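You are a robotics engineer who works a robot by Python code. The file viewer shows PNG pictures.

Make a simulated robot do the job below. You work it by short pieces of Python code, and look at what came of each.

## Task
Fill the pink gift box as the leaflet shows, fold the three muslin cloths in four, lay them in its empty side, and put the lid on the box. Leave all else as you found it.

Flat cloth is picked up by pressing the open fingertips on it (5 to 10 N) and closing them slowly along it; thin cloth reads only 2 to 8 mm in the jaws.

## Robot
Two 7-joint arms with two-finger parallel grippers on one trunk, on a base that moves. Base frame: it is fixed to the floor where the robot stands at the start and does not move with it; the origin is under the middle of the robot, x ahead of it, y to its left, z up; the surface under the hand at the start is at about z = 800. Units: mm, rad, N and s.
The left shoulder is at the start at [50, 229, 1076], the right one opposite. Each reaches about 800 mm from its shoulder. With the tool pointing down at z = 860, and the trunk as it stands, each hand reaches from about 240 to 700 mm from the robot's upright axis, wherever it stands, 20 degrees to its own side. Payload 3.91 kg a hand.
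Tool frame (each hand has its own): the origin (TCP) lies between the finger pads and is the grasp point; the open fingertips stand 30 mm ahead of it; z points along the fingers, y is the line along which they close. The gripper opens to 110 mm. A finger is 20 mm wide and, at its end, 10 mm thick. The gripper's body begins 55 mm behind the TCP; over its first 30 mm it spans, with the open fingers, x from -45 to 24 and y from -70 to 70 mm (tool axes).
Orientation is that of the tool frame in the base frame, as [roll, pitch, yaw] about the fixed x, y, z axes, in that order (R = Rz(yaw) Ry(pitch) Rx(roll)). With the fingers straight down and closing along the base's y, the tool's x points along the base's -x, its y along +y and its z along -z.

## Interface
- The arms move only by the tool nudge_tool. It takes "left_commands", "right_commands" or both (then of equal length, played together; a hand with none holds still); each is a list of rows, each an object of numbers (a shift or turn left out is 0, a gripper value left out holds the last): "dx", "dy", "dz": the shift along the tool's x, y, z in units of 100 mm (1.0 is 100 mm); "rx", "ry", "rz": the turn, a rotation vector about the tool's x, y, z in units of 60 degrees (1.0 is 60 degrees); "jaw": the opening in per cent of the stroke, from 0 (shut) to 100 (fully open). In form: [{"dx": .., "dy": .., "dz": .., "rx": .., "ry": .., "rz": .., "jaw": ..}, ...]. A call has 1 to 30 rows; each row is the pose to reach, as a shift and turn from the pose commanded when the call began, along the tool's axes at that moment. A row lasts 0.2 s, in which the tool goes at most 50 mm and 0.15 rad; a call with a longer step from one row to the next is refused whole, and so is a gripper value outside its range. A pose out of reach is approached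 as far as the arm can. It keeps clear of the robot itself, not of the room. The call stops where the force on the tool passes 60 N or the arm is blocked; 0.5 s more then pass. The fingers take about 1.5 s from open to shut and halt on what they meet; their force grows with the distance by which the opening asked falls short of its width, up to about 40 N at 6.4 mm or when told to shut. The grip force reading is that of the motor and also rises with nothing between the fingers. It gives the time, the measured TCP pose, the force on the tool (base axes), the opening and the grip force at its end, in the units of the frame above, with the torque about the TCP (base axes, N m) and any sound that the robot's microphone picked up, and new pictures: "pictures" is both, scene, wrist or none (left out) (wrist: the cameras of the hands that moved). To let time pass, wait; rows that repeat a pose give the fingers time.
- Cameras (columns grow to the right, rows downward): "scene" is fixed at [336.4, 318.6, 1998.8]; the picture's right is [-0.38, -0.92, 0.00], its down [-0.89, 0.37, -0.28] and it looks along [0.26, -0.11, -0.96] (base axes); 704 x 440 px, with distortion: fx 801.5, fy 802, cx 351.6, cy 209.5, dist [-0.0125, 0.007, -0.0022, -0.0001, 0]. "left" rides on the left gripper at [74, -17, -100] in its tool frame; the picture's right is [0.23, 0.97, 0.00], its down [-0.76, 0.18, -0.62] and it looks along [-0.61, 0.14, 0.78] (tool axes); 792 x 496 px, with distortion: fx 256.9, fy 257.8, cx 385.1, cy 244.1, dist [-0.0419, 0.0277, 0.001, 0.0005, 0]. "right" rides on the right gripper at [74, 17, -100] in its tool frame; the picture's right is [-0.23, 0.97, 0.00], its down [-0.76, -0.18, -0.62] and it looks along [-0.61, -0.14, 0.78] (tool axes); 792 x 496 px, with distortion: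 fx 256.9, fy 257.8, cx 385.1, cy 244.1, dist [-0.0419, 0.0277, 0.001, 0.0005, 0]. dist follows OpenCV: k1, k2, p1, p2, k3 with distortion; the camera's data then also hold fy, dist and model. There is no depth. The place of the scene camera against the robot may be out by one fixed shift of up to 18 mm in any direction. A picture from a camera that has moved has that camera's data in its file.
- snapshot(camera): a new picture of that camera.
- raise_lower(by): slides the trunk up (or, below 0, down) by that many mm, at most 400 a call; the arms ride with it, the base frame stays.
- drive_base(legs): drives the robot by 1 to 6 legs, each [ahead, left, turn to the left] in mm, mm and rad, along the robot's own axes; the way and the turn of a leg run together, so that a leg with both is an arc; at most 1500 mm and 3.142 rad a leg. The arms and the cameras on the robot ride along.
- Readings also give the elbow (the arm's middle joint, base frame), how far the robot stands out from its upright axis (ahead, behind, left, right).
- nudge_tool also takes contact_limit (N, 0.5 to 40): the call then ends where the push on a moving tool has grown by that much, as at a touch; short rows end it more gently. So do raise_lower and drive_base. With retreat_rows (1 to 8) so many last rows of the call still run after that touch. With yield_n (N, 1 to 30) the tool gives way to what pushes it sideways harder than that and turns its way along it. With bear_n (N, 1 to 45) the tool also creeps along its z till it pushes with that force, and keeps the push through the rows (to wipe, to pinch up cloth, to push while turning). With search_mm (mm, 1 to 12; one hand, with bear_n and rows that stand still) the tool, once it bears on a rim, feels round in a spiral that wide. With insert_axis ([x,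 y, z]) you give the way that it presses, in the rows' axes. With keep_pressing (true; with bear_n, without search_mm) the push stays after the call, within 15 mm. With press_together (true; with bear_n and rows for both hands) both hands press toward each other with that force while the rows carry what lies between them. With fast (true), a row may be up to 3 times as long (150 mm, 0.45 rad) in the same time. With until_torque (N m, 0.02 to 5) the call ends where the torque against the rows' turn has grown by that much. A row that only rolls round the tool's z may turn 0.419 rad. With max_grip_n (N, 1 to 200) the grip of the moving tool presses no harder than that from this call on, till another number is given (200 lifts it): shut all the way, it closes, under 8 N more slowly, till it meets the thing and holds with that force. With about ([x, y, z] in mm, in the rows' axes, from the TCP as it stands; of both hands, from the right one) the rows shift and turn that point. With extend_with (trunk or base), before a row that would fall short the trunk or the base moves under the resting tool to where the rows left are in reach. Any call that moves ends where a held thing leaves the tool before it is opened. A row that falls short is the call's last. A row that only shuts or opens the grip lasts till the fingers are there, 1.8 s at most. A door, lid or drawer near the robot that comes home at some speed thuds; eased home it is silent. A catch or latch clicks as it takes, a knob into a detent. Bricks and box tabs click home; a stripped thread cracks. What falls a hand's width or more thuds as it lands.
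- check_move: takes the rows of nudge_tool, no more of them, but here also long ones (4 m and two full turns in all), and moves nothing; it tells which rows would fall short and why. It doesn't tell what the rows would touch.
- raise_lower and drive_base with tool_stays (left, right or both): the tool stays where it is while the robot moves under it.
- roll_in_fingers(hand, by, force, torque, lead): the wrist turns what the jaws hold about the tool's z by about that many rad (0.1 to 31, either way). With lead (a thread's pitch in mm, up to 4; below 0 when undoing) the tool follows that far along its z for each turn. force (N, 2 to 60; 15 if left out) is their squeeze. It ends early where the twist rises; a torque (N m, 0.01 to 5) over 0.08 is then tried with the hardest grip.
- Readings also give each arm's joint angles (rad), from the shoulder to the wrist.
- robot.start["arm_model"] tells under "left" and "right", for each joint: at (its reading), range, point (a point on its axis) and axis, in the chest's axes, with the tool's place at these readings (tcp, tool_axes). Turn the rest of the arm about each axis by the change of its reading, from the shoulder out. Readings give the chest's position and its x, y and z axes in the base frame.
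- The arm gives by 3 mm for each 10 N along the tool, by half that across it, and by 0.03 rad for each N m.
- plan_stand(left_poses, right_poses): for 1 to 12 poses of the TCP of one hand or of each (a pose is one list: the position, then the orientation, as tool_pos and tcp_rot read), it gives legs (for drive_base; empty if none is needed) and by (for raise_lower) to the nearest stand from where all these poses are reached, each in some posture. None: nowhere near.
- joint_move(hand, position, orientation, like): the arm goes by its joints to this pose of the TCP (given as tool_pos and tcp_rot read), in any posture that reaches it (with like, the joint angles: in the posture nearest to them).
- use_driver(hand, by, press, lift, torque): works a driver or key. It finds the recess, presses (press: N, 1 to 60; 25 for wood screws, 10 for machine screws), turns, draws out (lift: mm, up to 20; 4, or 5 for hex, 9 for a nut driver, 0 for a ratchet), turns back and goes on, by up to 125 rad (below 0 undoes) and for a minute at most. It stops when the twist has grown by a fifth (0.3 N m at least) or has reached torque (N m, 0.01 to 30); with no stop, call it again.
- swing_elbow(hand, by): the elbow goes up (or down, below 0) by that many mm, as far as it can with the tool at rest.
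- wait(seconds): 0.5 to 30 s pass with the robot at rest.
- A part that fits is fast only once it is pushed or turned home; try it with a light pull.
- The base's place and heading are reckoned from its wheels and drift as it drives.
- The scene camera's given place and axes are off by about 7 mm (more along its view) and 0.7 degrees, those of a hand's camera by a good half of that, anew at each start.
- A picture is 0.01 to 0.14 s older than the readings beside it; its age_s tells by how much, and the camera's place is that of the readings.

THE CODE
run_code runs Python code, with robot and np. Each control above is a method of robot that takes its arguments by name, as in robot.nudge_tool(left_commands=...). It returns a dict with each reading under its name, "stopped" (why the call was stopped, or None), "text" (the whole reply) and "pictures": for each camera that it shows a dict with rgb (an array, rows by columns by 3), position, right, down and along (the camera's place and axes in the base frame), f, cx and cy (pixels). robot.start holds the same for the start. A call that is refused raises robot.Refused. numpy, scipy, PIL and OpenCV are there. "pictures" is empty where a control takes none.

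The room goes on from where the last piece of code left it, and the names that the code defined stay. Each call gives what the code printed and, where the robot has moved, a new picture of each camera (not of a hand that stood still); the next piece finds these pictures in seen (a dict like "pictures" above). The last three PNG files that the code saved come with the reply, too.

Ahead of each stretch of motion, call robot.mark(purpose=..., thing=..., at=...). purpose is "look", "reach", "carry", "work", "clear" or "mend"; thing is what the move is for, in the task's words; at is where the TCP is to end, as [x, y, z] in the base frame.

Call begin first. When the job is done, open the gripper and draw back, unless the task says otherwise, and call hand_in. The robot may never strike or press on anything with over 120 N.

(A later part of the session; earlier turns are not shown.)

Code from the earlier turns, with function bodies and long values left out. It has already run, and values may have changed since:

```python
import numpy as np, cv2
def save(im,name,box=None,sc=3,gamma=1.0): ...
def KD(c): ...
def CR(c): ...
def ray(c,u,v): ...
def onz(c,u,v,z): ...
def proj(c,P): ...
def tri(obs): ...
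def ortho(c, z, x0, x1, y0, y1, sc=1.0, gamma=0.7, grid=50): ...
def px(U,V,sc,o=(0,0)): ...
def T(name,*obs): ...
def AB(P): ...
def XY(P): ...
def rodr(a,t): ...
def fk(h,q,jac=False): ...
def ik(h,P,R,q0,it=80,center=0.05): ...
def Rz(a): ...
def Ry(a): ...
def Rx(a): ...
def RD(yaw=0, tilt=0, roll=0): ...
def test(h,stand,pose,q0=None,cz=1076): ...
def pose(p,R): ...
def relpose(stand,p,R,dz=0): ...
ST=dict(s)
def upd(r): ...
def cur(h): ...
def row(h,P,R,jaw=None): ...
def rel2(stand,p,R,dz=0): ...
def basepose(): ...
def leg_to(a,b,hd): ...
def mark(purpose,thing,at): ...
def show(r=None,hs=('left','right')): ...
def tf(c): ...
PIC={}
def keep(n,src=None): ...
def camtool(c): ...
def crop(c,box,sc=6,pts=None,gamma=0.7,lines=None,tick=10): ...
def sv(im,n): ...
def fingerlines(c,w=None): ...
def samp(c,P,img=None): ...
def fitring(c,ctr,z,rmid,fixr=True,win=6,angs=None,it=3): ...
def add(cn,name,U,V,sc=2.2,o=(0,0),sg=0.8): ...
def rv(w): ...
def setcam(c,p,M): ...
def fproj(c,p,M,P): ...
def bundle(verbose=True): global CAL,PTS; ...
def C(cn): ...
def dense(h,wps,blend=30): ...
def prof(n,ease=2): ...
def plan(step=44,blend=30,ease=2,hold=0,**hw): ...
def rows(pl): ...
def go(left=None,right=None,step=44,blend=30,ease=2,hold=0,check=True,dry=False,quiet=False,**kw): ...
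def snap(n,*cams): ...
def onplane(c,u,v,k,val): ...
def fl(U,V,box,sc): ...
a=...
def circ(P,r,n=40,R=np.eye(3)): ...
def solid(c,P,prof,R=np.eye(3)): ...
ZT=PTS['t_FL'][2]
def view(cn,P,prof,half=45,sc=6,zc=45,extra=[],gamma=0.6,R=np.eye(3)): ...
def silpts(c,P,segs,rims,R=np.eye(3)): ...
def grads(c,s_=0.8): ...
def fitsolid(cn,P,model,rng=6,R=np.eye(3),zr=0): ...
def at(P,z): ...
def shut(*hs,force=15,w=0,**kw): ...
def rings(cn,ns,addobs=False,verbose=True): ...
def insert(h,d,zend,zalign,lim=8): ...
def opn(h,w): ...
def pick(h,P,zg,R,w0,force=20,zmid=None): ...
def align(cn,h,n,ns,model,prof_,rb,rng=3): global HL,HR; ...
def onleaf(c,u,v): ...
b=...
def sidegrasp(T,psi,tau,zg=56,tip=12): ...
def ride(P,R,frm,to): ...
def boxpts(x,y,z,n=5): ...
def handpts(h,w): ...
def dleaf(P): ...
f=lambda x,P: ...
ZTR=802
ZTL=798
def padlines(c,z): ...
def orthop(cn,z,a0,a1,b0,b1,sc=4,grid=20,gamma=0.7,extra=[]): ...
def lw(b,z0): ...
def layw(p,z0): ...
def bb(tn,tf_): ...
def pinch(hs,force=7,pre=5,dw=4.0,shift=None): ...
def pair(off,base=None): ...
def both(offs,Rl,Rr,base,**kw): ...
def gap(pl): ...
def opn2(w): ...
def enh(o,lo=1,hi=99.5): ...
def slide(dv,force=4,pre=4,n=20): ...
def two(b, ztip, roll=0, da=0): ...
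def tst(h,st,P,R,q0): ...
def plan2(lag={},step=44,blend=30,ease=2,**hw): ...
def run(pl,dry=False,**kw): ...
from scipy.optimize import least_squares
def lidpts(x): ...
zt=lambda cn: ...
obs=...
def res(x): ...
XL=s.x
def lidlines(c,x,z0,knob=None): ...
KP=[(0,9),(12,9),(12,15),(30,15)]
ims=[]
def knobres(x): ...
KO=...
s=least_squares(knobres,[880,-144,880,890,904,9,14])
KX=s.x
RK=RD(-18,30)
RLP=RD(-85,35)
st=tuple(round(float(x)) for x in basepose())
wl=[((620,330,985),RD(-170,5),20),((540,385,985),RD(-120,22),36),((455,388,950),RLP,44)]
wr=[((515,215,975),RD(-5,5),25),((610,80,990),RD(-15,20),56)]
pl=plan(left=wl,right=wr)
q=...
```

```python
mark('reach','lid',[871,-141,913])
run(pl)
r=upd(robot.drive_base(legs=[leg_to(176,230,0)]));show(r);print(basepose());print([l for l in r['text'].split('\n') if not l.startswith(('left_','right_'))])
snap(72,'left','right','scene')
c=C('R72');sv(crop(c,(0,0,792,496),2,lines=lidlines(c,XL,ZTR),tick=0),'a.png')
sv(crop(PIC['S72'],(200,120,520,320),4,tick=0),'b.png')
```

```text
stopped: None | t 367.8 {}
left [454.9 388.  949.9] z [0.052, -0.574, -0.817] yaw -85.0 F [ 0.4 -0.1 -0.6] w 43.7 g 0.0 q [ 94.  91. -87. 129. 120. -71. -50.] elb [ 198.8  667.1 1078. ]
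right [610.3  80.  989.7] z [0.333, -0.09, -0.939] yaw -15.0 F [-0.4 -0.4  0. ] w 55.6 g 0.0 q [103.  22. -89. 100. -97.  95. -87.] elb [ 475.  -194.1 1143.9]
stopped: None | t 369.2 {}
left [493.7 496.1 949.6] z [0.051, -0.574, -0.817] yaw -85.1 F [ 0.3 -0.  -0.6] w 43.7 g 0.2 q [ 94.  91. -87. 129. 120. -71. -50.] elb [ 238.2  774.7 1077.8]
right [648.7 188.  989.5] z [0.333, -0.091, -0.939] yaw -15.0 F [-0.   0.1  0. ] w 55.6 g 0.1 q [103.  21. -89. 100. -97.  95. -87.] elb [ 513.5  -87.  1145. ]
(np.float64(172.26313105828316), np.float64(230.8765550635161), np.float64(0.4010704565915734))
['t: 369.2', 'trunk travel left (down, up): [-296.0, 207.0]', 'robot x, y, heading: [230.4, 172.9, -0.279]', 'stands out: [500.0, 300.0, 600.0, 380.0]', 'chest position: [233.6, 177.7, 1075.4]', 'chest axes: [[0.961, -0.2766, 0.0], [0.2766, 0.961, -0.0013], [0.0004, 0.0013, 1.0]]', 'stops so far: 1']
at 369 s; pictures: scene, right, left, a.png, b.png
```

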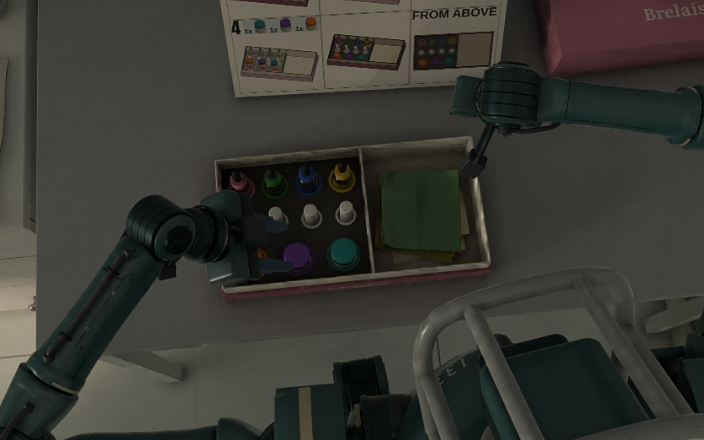

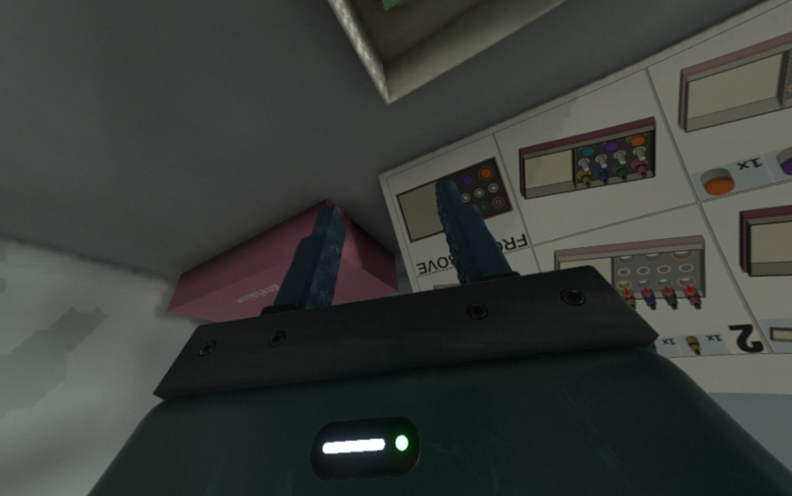

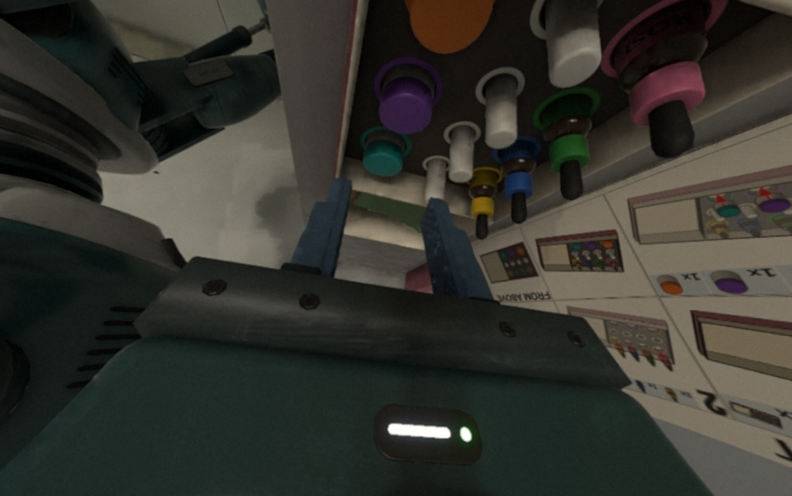

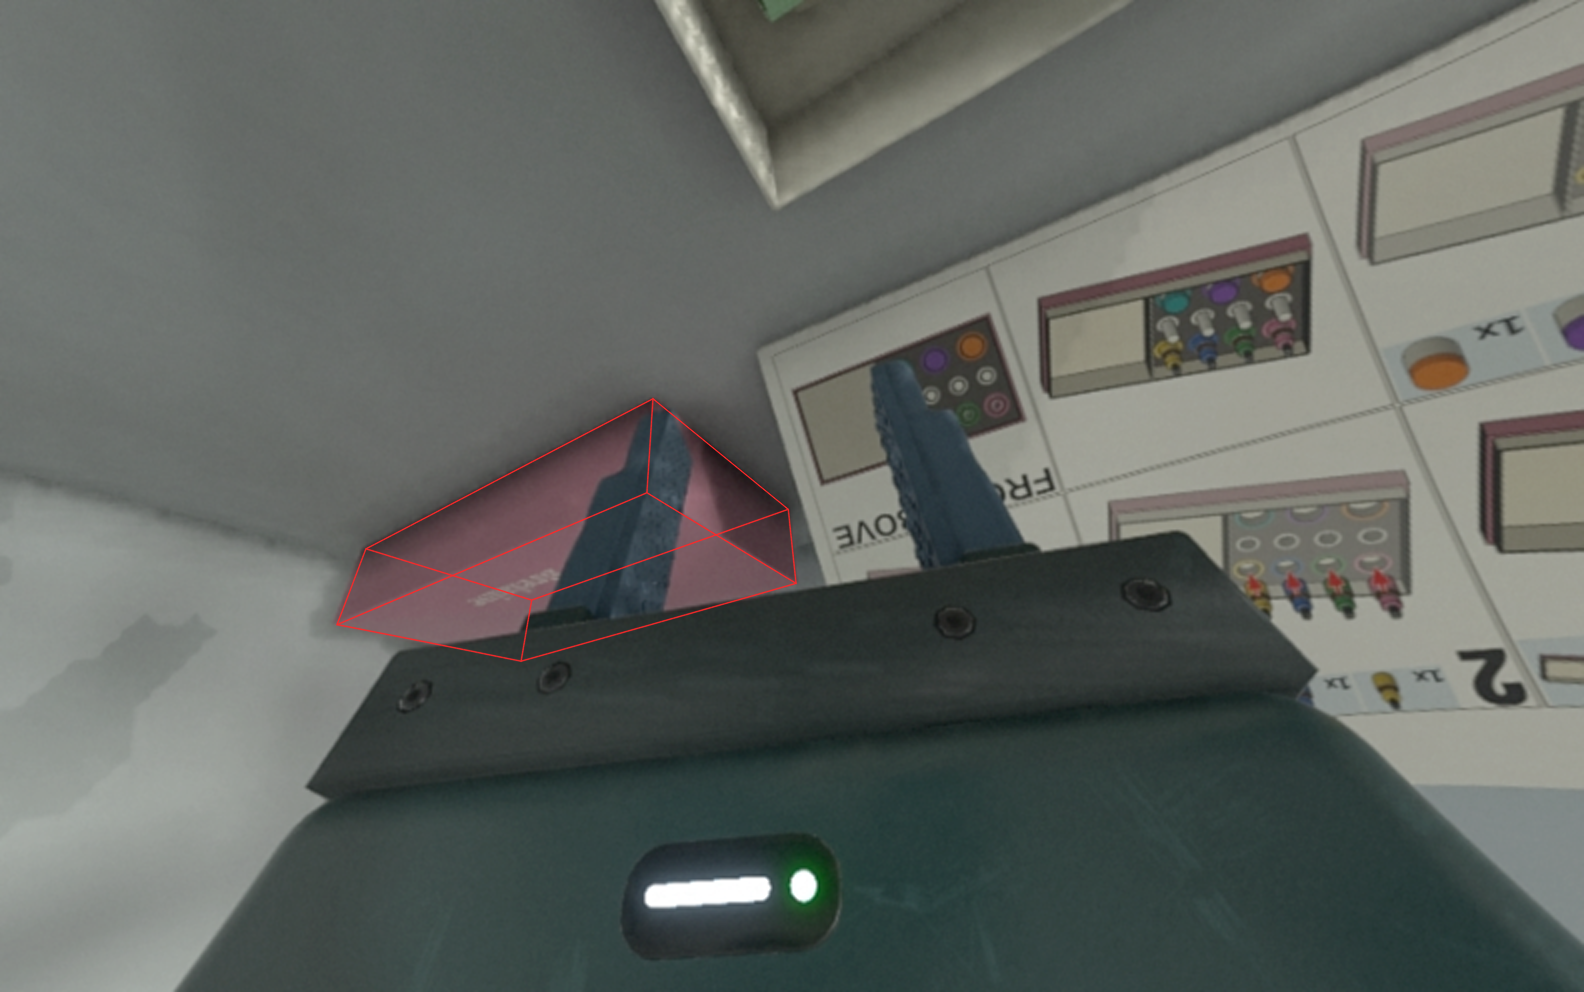

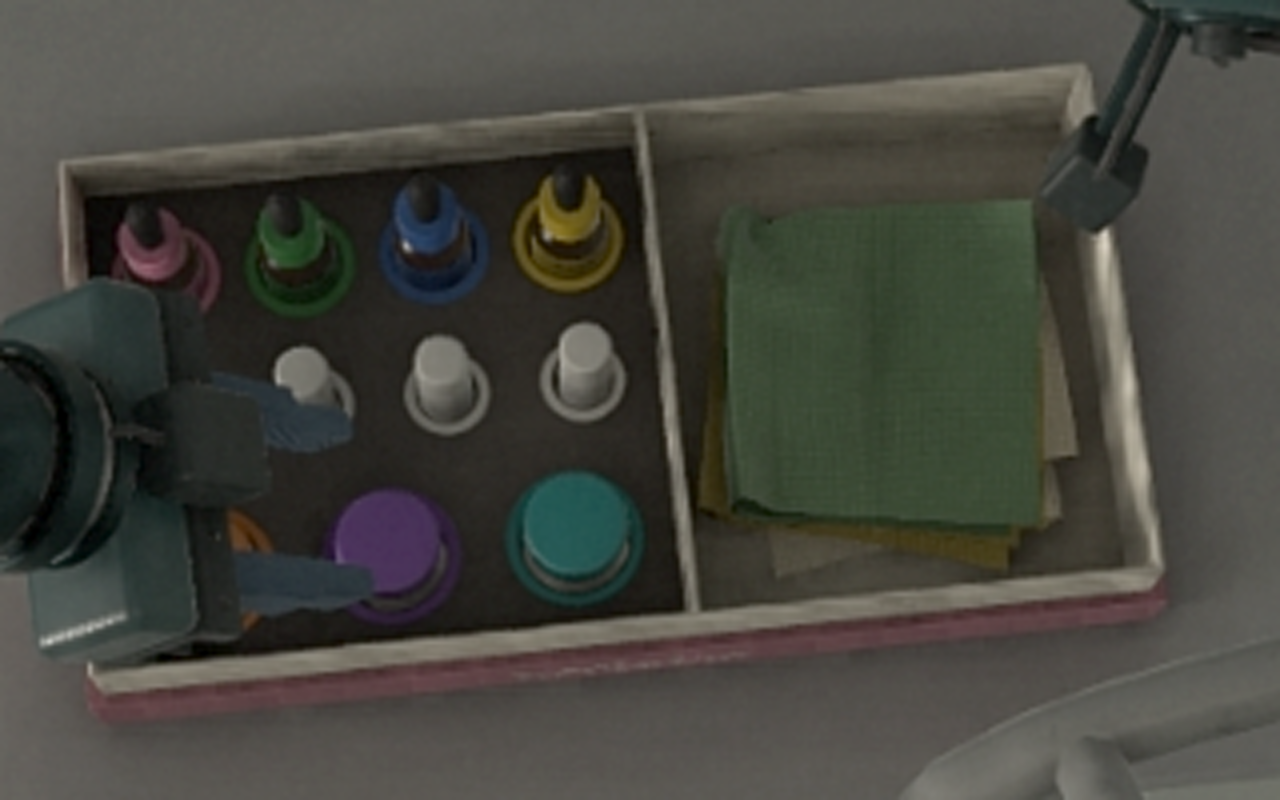

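```python
KN=np.array([881,-145,897.]);zk=RK[:,2]
PK=KN-zk*(16/0.866)
go(right=[((730,-30,990),RD(-17,27),60),(PK-50*zk,RK,60)])
snap(73,'right')
c=C('R73')
def knoblines(c,x): return [proj(c,circ((x[0],x[1],z),r,40)) for z,r in((x[2],x[5]),(x[3],x[6]),(x[4],x[6]))]
KX=np.array([881,-145,880,890,904.5,9.5,14.3])
sv(crop(c,(0,0,792,496),2,lines=lidlines(c,XL,ZTR)+knoblines(c,KX),tick=0),'a.png')
u,v=proj(c,KN)[0].astype(int)
sv(np.hstack([crop(c,(u-40,v-40,u+40,v+40),10,lines=knoblines(c,KX),gamma=0.6),crop(c,(u-40,v-40,u+40,v+40),10,gamma=0.6)]),'b.png')
```

```text
stopped: None | t 371.8 {}
right [ 848.5 -135.4  956.2] z [0.474, -0.153, -0.867] yaw -18.0 F [-0.5 -0.2  0.2] w 58.5 g 0.1 q [  95.   42.  -90.   61. -107.   71. -140.] elb [ 469.4 -185.4 1097. ]
NOTE ["right joints allow a turn about the tool's z of: [5.585, -0.524]", 'stops so far: 1']
at 372 s; pictures: scene, right, a.png, b.png
```

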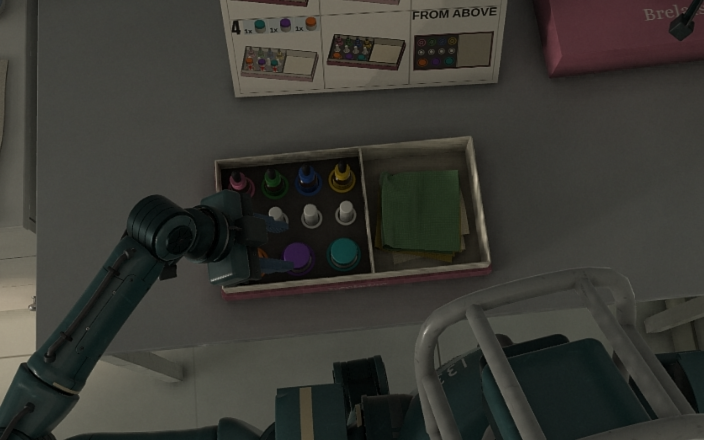

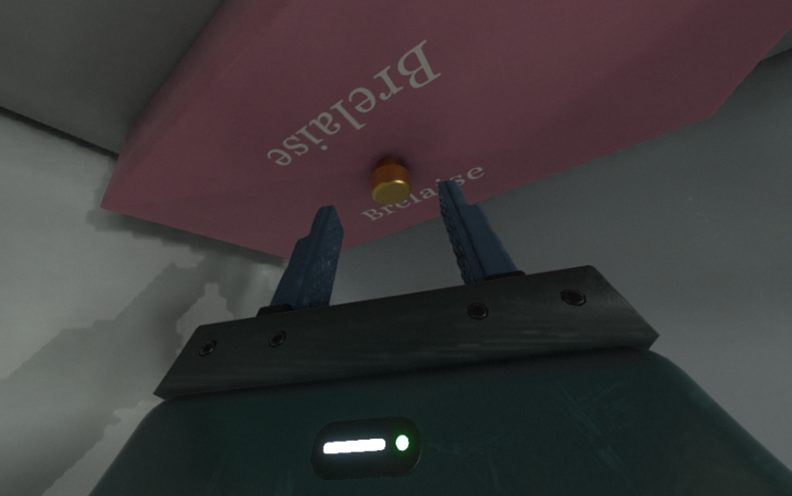

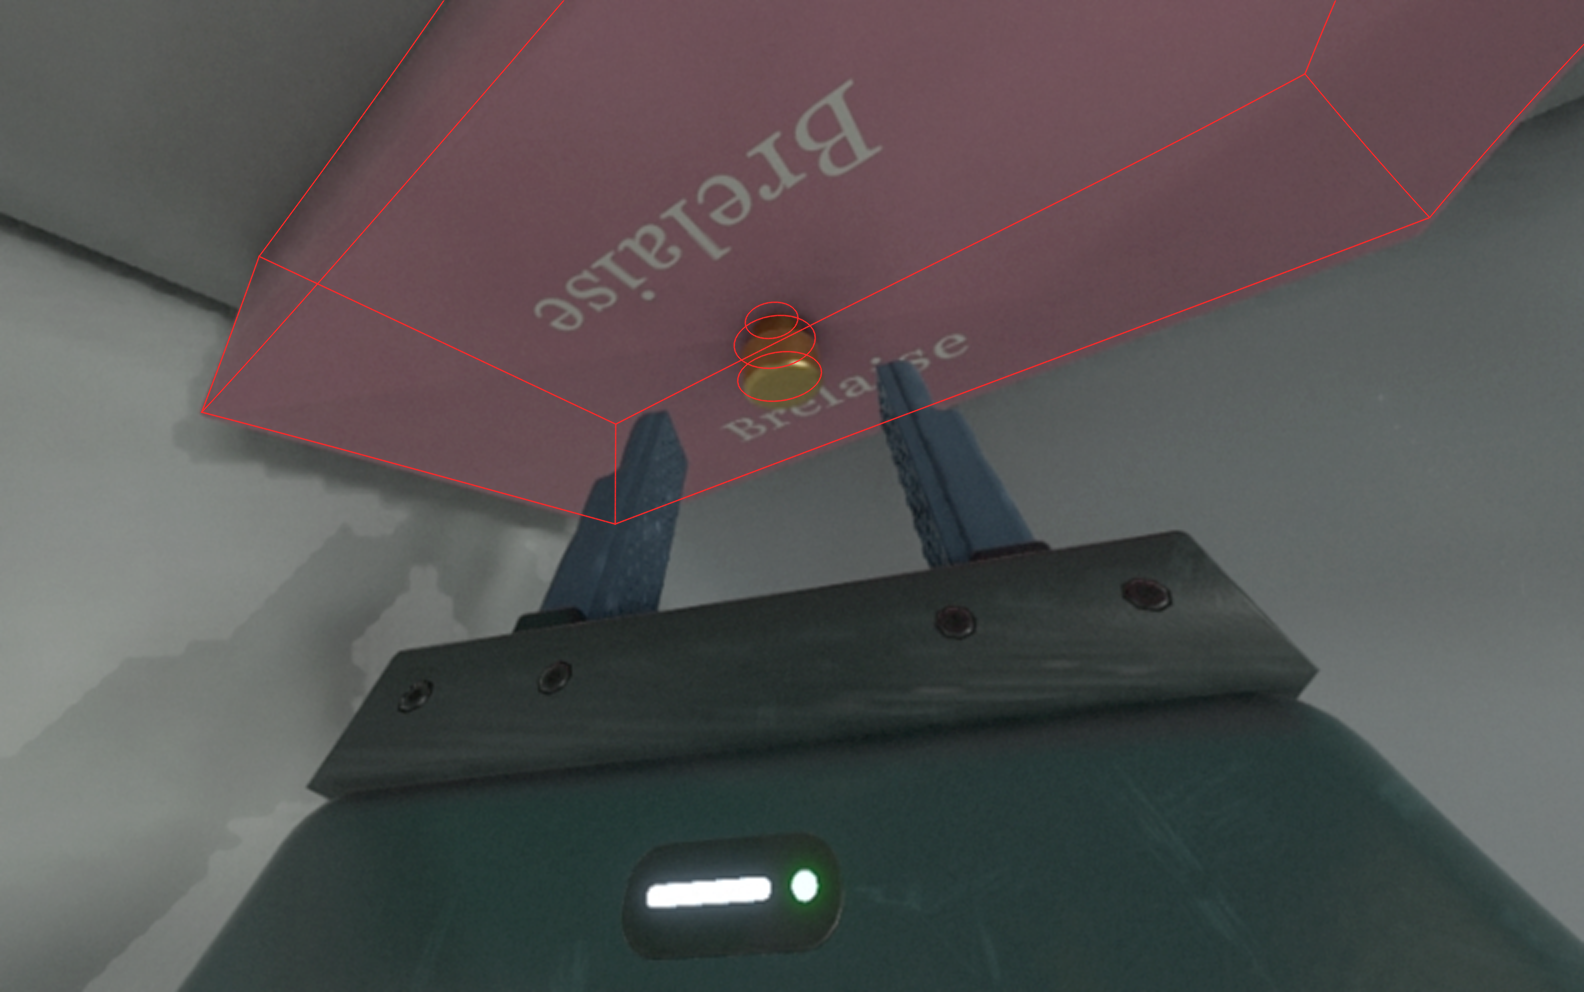

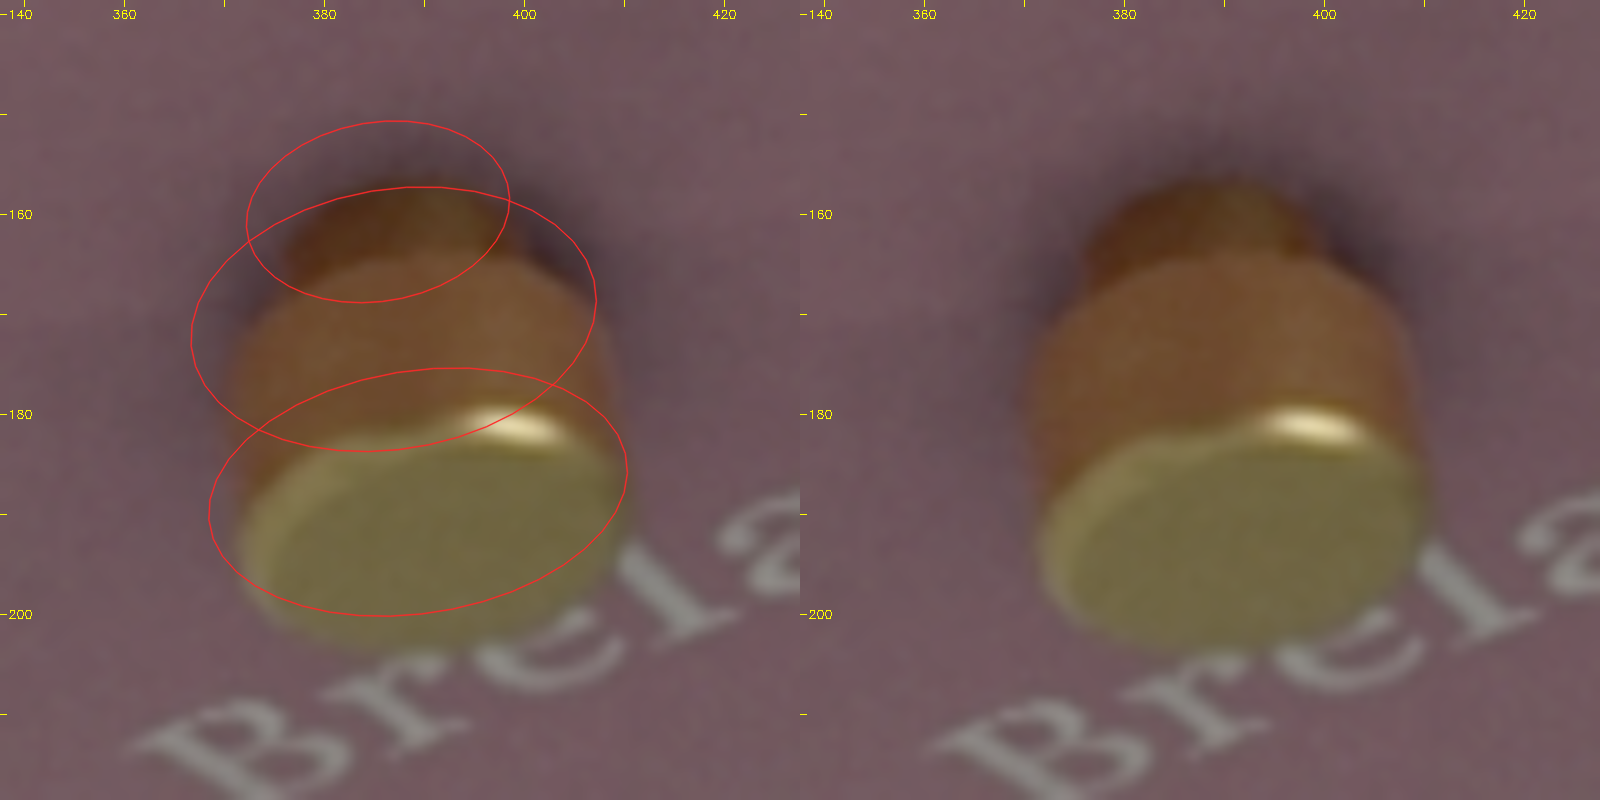

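```python
from scipy.ndimage import map_coordinates,gaussian_filter
def feat(c,kind):
    im=c['rgb'].astype(float)
    if kind=='pink': f=(im[...,0]-im[...,1])/(im.sum(2)+20)*300
    elif kind=='pinkabs': f=(im[...,0]-im[...,1])
    else: f=im.mean(2)
    return gaussian_filter(f,0.6)
def edgepts(c,P,Q,kind='pink',n=30,w=8,sign=0,t0=0.05,t1=0.95,thr=1.5):
    F=feat(c,kind);ts=np.linspace(t0,t1,n);out=[]
    for t in ts:
        X=P+(Q-P)*t;d=(X-c['position']);
        if d@np.array(c['along'])/np.linalg.norm(d)<0.45: continue
        a,b=proj(c,np.array([X,X+(Q-P)*1e-3]));T=(b-a)/np.linalg.norm(b-a);N=np.array([-T[1],T[0]])
        s=np.arange(-w,w+.01,.25);pp=a+s[:,None]*N
        if pp.min()<2 or pp[:,0].max()>F.shape[1]-3 or pp[:,1].max()>F.shape[0]-3: continue
        pr=np.mean([map_coordinates(F,[pp[:,1]+k*T[1],pp[:,0]+k*T[0]],order=3,prefilter=False) for k in(-2,-1,0,1,2)],0)
        g=np.gradient(pr,.25);g=np.abs(g) if sign==0 else g*sign;i=g.argmax()
        if i in(0,len(s)-1) or g[i]<thr: continue
        dd=0.5*(g[i-1]-g[i+1])/(g[i-1]-2*g[i]+g[i+1]);out.append(a+(s[i]+.25*dd)*N)
    return np.array(out).reshape(-1,2)
def linres(c,P,Q,uv):
    n=np.cross(P-c['position'],Q-c['position']);n/=np.linalg.norm(n)
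    return np.array([ray(c,*p)@n/np.linalg.norm(ray(c,*p)) for p in uv])*c['f']
c=C('R73');o={k:v+[0,0,ZTR] for k,v in lidpts(XL).items()}
ED=[('R73','FRt','BRt',0.05,0.75),('R73','BRt','BLt',0.55,0.97),('R73','BRt','BLt',0.15,0.35),('R73','FRb','FRt',0.2,0.9),('R73','BLt','FLt',0.03,0.25),('R73','FRb','FLb',0.05,0.6)]
EP=[(cn,p,q,edgepts(C(cn),o[p],o[q],t0=t0,t1=t1,w=9,n=20)) for cn,p,q,t0,t1 in ED]
def res(x):
    o={k:v+[0,0,ZTR] for k,v in lidpts(x).items()}
    return np.concatenate([linres(C(cn),o[p],o[q],uv) for cn,p,q,uv in EP]+[[(x[5]-78.5)*1,(x[3]-202)*0.3,(x[4]-390)*0.3]])
s=least_squares(res,XL,loss='soft_l1',f_scale=0.5);XL2=s.x;print(XL2.round(1),np.std(res(XL2)).round(2),[len(e[3]) for e in EP])
KO=[('R73',[((0,0),(376,164)),((0,0),(381,159)),((0,0),(390,156.5)),((0,0),(397,160)),((1,1),(370,176)),((1,1),(375,168.5)),((1,1),(385,164.3)),((1,1),(394,163.8)),((1,1),(403,166.5)),((1,1),(408.5,173)),((2,1),(371.5,194)),((2,1),(377,201.3)),((2,1),(388,204)),((2,1),(400,201.5)),((2,1),(409,193)),((2,1),(410.5,187))])]+KO[:1]
s=least_squares(lambda x:np.r_[knobres(x),(x[2]-ZTR-XL2[5])*0.5],KX);KX2=s.x;print(KX2.round(1),knobres(KX2).round(1))
sv(crop(c,(0,0,792,300),2,lines=lidlines(c,XL2,ZTR)+knoblines(c,KX2),pts=np.vstack([e[3] for e in EP]),tick=0),'a.png')
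```

```text
[ 883.7 -144.6    2.8  203.3  391.7   80.8] 0.96 [20, 20, 20, 20, 19, 12]
[ 884.9 -147.2  877.7  890.2  902.5    8.1   14.5] [1.5 3.8 2.  1.2 3.2 2.6 2.1 1.8 0.9 1.5 2.3 1.2 2.9 3.2 1.6 0.9 3.1 1.8 0.6 2.8 2.6 0.3 1.6 1.5 0.3 0.5 1.3 3.6 1.4]
at 372 s; pictures: a.png
```

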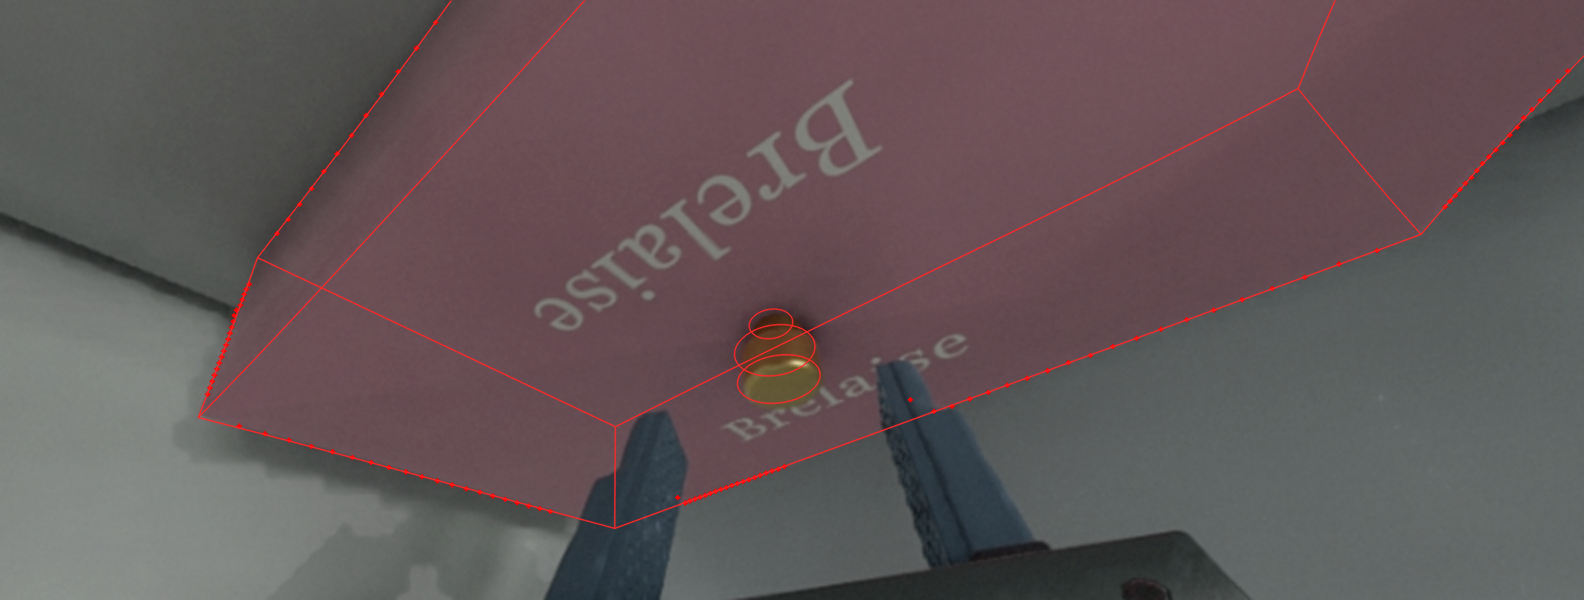

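```python
KO=KO[:1]
s=least_squares(lambda x:np.r_[knobres(x),(x[2]-882.6)*3,(x[0]-883.7)*0.5],[884,-145,882.6,892,906,9.5,14]);KX2=s.x;print(KX2.round(1),knobres(KX2).round(1))
KN=np.array([KX2[0],KX2[1],(KX2[3]+KX2[4])/2]);zk=RK[:,2]
PK=KN-zk*((915.8-KN[2])/0.866);print(KN,PK)
assert abs(KN[0]-884)<4 and abs(KN[1]+145)<3
mark('reach','lid',PK)
go(right=[(PK-14*zk,RK,50),(PK,RK,46)],step=16,blend=8)
snap(74,'right');c=C('R74');u,v=proj(c,KN)[0].astype(int)
sv(crop(c,(u-90,v-60,u+90,v+70),6,lines=knoblines(c,KX2),gamma=0.6),'b.png')
```

```text
[ 883.3 -145.1  882.6  893.1  906.7    8.2   13.6] [0.1 0.3 0.4 0.2 0.2 0.4 0.2 0.2 0.3 0.5 0.1 0.1 0.5 0.3 1.2 0.2]
[ 883.3 -145.1  899.9] [ 874.6 -142.2  915.8]
stopped: None | t 373.3 {}
right [ 874.7 -141.8  915.8] z [0.482, -0.155, -0.862] yaw -18.0 F [-0.3 -0.2 -0.2] w 45.8 g 0.1 q [  91.   37.  -91.   50. -106.   65. -145.] elb [ 487. -161. 1079.]
NOTE ["right joints allow a turn about the tool's z of: [5.585, -0.349]", 'stops so far: 1']
at 373 s; pictures: scene, right, b.png
```

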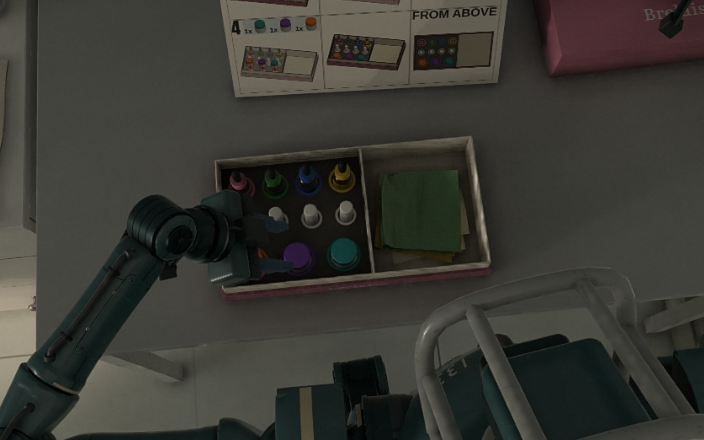

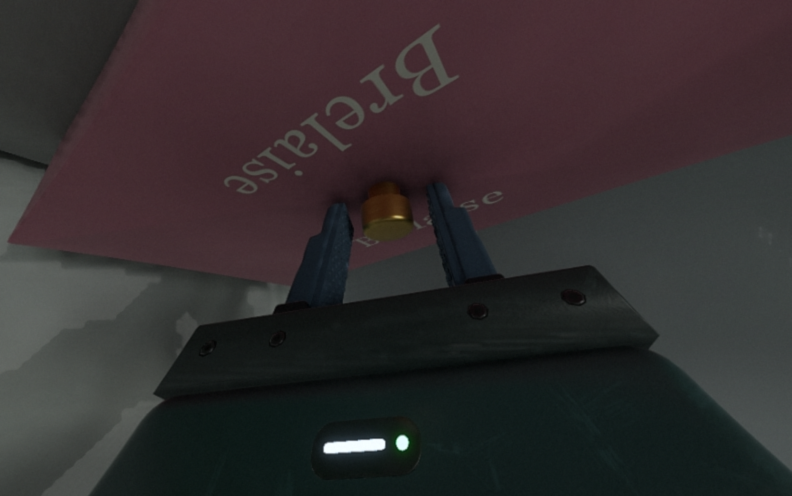

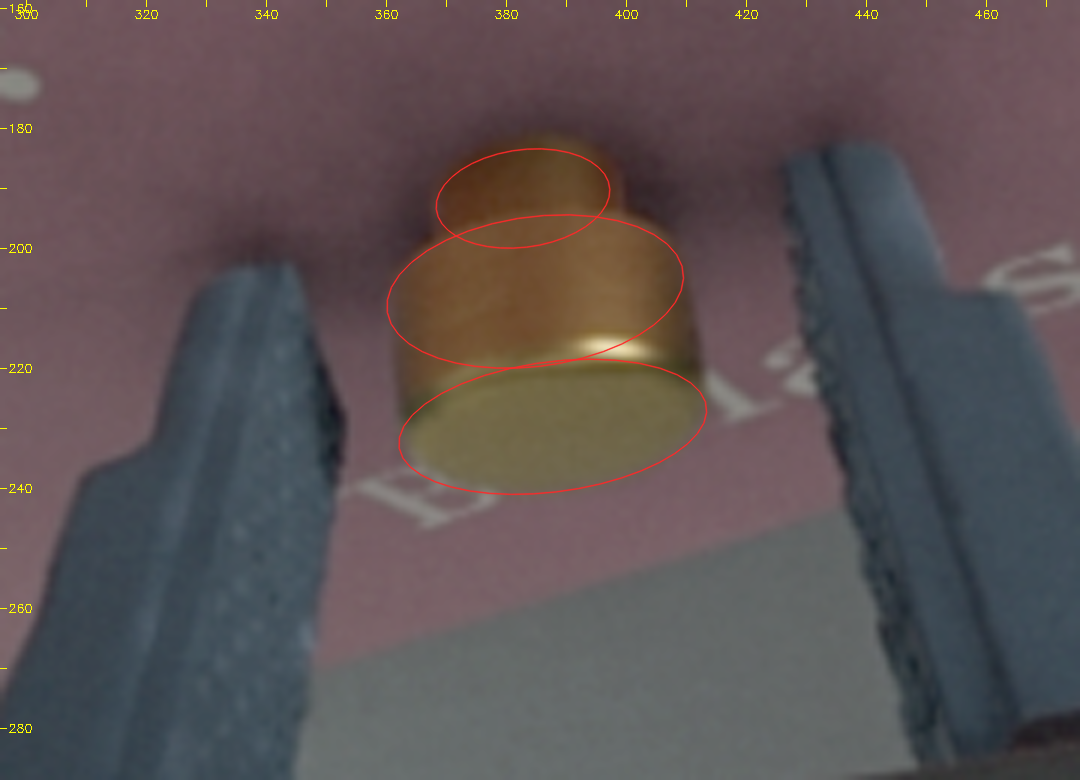

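```python
shut('right',force=200)
snap(75,'right');G0=cur('right');F0=AB(ST['right_force']);T0=ST['right_torque']
assert 22<ST['right_gripper_width']<31
mark('carry','lid',[549,388,1030])
go(right=[(G0[0]+[-6,2,25],RK),(G0[0]+[-50,12,62],RK)],step=22,blend=12)
snap(76,'right');print(F0,T0,ST['right_torque'])
a=PIC['R75']['rgb'];b=PIC['R76']['rgb']
sv(cv2.resize(np.vstack([a[:300],b[:300]]),None,fx=2,fy=2),'a.png')
```

```text
stopped: None | t 374.0 {}
right [ 874.7 -141.7  915.9] z [0.482, -0.156, -0.862] yaw -18.0 F [-0.  -0.2  0. ] w 26.8 g 40.3 q [  91.   37.  -91.   50. -106.   65. -145.] elb [ 487. -161. 1079.]
Traceback (most recent call last):
  File "code126", line 2, in <module>
    snap(75,'right');G0=cur('right');F0=AB(ST['right_force']);T0=ST['right_torque']
                                                                 ~~^^^^^^^^^^^^^^^^
KeyError: 'right_torque'
at 374 s; pictures: scene, right
```

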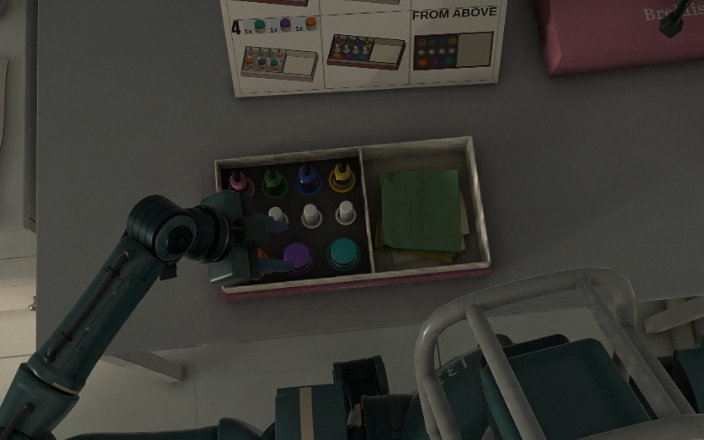

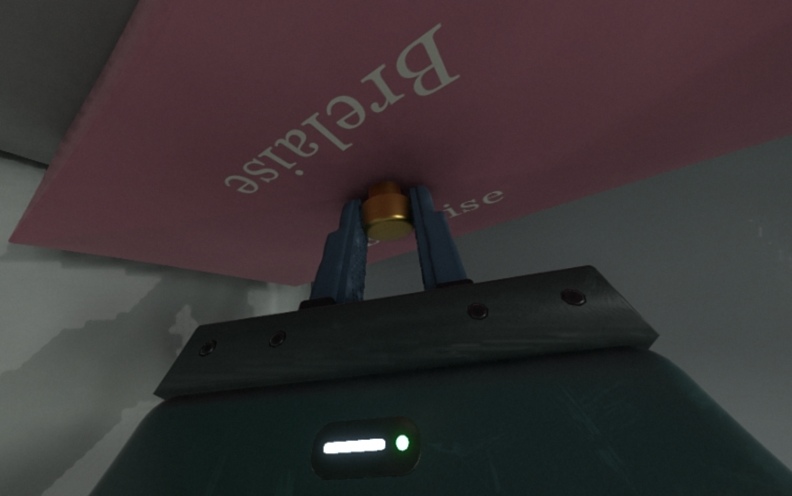

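```python
print([k for k in ST])
mark('carry','lid',[549,388,1030])
go(right=[(G0[0]+[-6,2,25],G0[1]),(G0[0]+[-50,12,62],G0[1])],step=22,blend=12)
snap(76,'right')
a=PIC['R75']['rgb'];b=PIC['R76']['rgb']
sv(cv2.resize(np.vstack([a[:300],b[:300]]),None,fx=2,fy=2),'a.png')
```

```text
['stopped', 'text', 't', 'left_tool_pos', 'left_tcp_rot', 'left_force', 'left_wrist_torque', 'left_gripper_width', 'left_grasp_force', 'left_joint angles', 'left_elbow', 'right_tool_pos', 'right_tcp_rot', 'right_force', 'right_wrist_torque', 'right_gripper_width', 'right_grasp_force', 'right_joint angles', 'right_elbow', 'trunk travel left (down, up)', 'robot x, y, heading', 'stands out', 'chest position', 'chest axes', 'pictures', 'arm_model', "left joints allow a turn about the tool's z of", "right joints allow a turn about the tool's z of", 'left_mean force', 'right_mean force', 'stops so far', 'stopped in leg 1']
stopped: None | t 375.7 {}
right [ 824.4 -130.4  978. ] z [0.482, -0.156, -0.862] yaw -18.0 F [-0.1 -0.3 -1.9] w 26.8 g 39.6 q [  99.   46.  -92.   70. -106.   73. -136.] elb [ 451.8 -202.9 1109.9]
NOTE ["right joints allow a turn about the tool's z of: [5.411, -0.524]", 'stops so far: 1']
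at 376 s; pictures: scene, right, a.png
```

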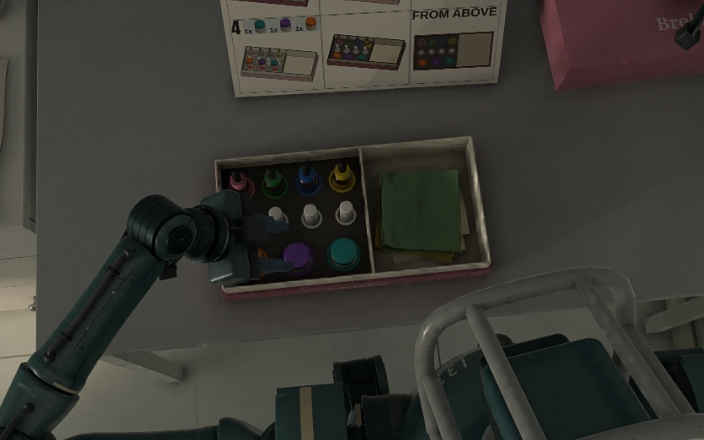

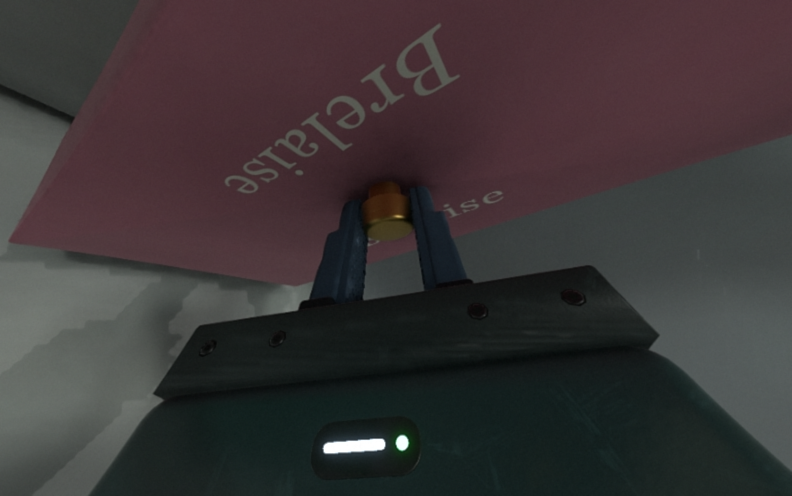

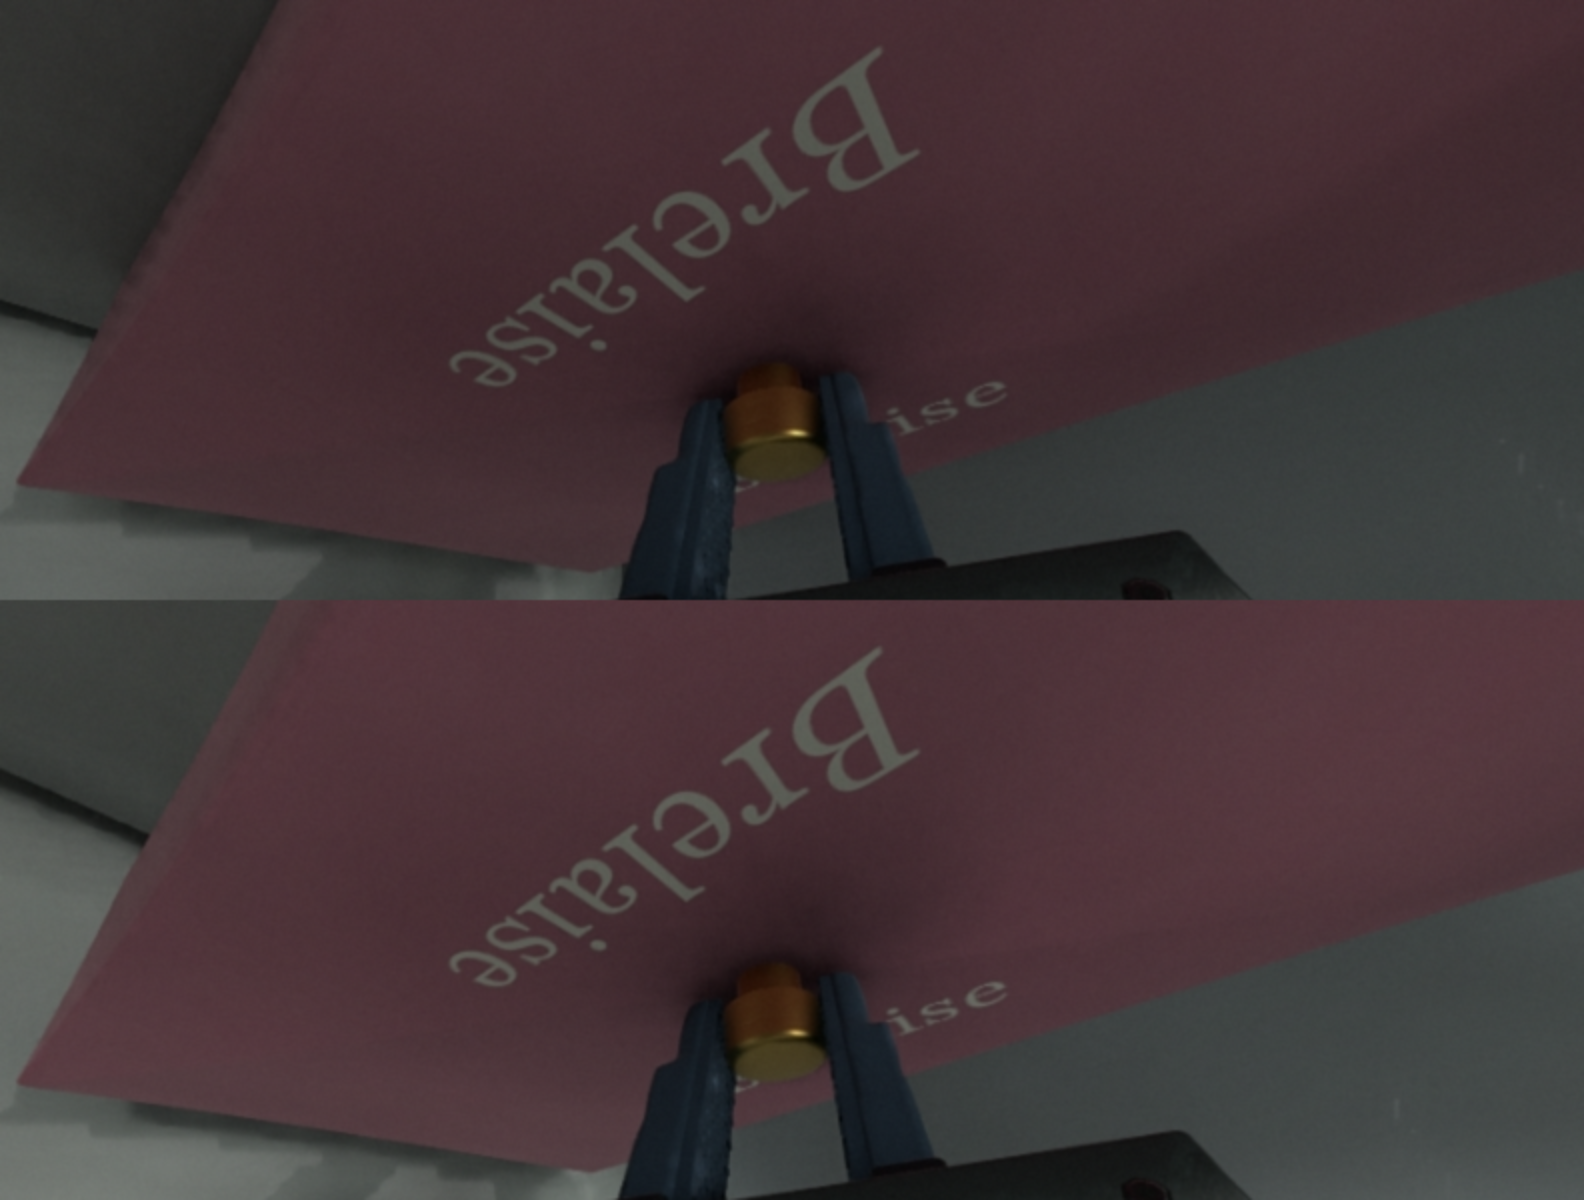

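```python
RLID=Rz(np.radians(-1.7))@G0[1]
wr=[((690,-80,1020),G0[1]),((630,30,1032),RLID),((600,178,1032),RLID)]
go(right=wr,step=40,blend=40,ease=3)
r=upd(robot.drive_base(legs=[[-52,208,0]]));show(r);print(basepose())
snap(77,'left','right','scene')
```

```text
stopped: None | t 378.9 {}
right [ 600.9  178.2 1032.9] z [0.475, -0.17, -0.863] yaw -19.6 F [-0.2 -0.6 -1.7] w 26.8 g 39.9 q [113.  22. -91. 113. -95. 100. -72.] elb [ 496.3  -89.7 1193. ]
NOTE ["right joints allow a turn about the tool's z of: [4.189, -1.745]", 'stops so far: 1']
stopped: None | t 381.4 {}
left [442.2 704.7 950.1] z [0.05, -0.572, -0.818] yaw -85.1 F [ 0.3 -0.4 -0.9] w 43.7 g 0.1 q [ 94.  91. -87. 129. 120. -71. -50.] elb [ 185.8  984.4 1078.1]
right [ 549.2  387.9 1032.9] z [0.475, -0.17, -0.863] yaw -19.6 F [-0.3 -0.1 -1.5] w 26.8 g 39.7 q [113.  22. -91. 113. -95. 100. -72.] elb [ 445.2  120.3 1193.1]
(np.float64(123.38050914557799), np.float64(447.79725318829054), np.float64(0.2291831180523295))
at 381 s; pictures: scene, right, left
```

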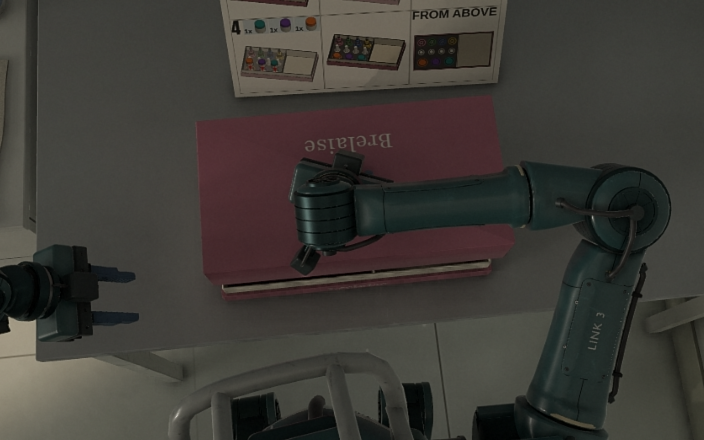

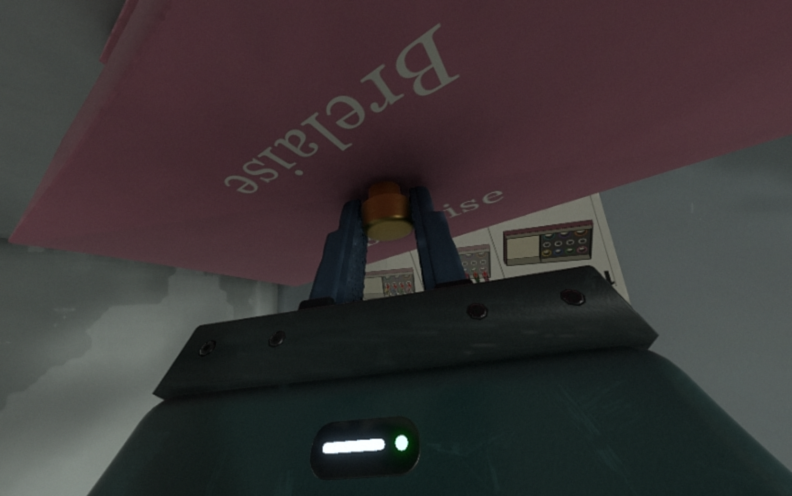

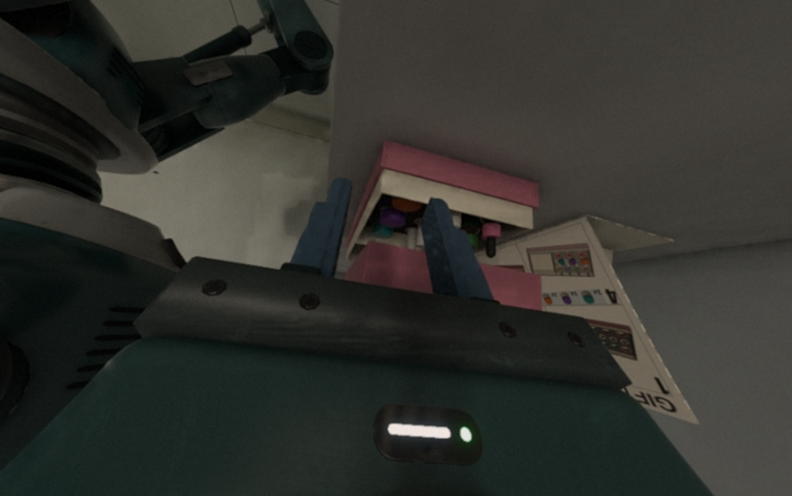

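```python
sv(crop(PIC['L77'],(335,130,555,320),7,gamma=0.7),'a.png')
sv(crop(PIC['S77'],(185,85,525,315),4,gamma=0.6),'b.png')
sv(np.vstack([np.hstack([crop(PIC[s],(205,145,245,175),12,gamma=0.6),crop(PIC[s],(450,125,490,155),12,gamma=0.6)]) for s in ['S60']]+[np.hstack([crop(PIC[s],(210,275,250,310),12,gamma=0.6),crop(PIC[s],(465,250,505,285),12,gamma=0.6)]) for s in ['S60']]),'c.png')
```

```text
at 381 s; pictures: a.png, b.png, c.png
```

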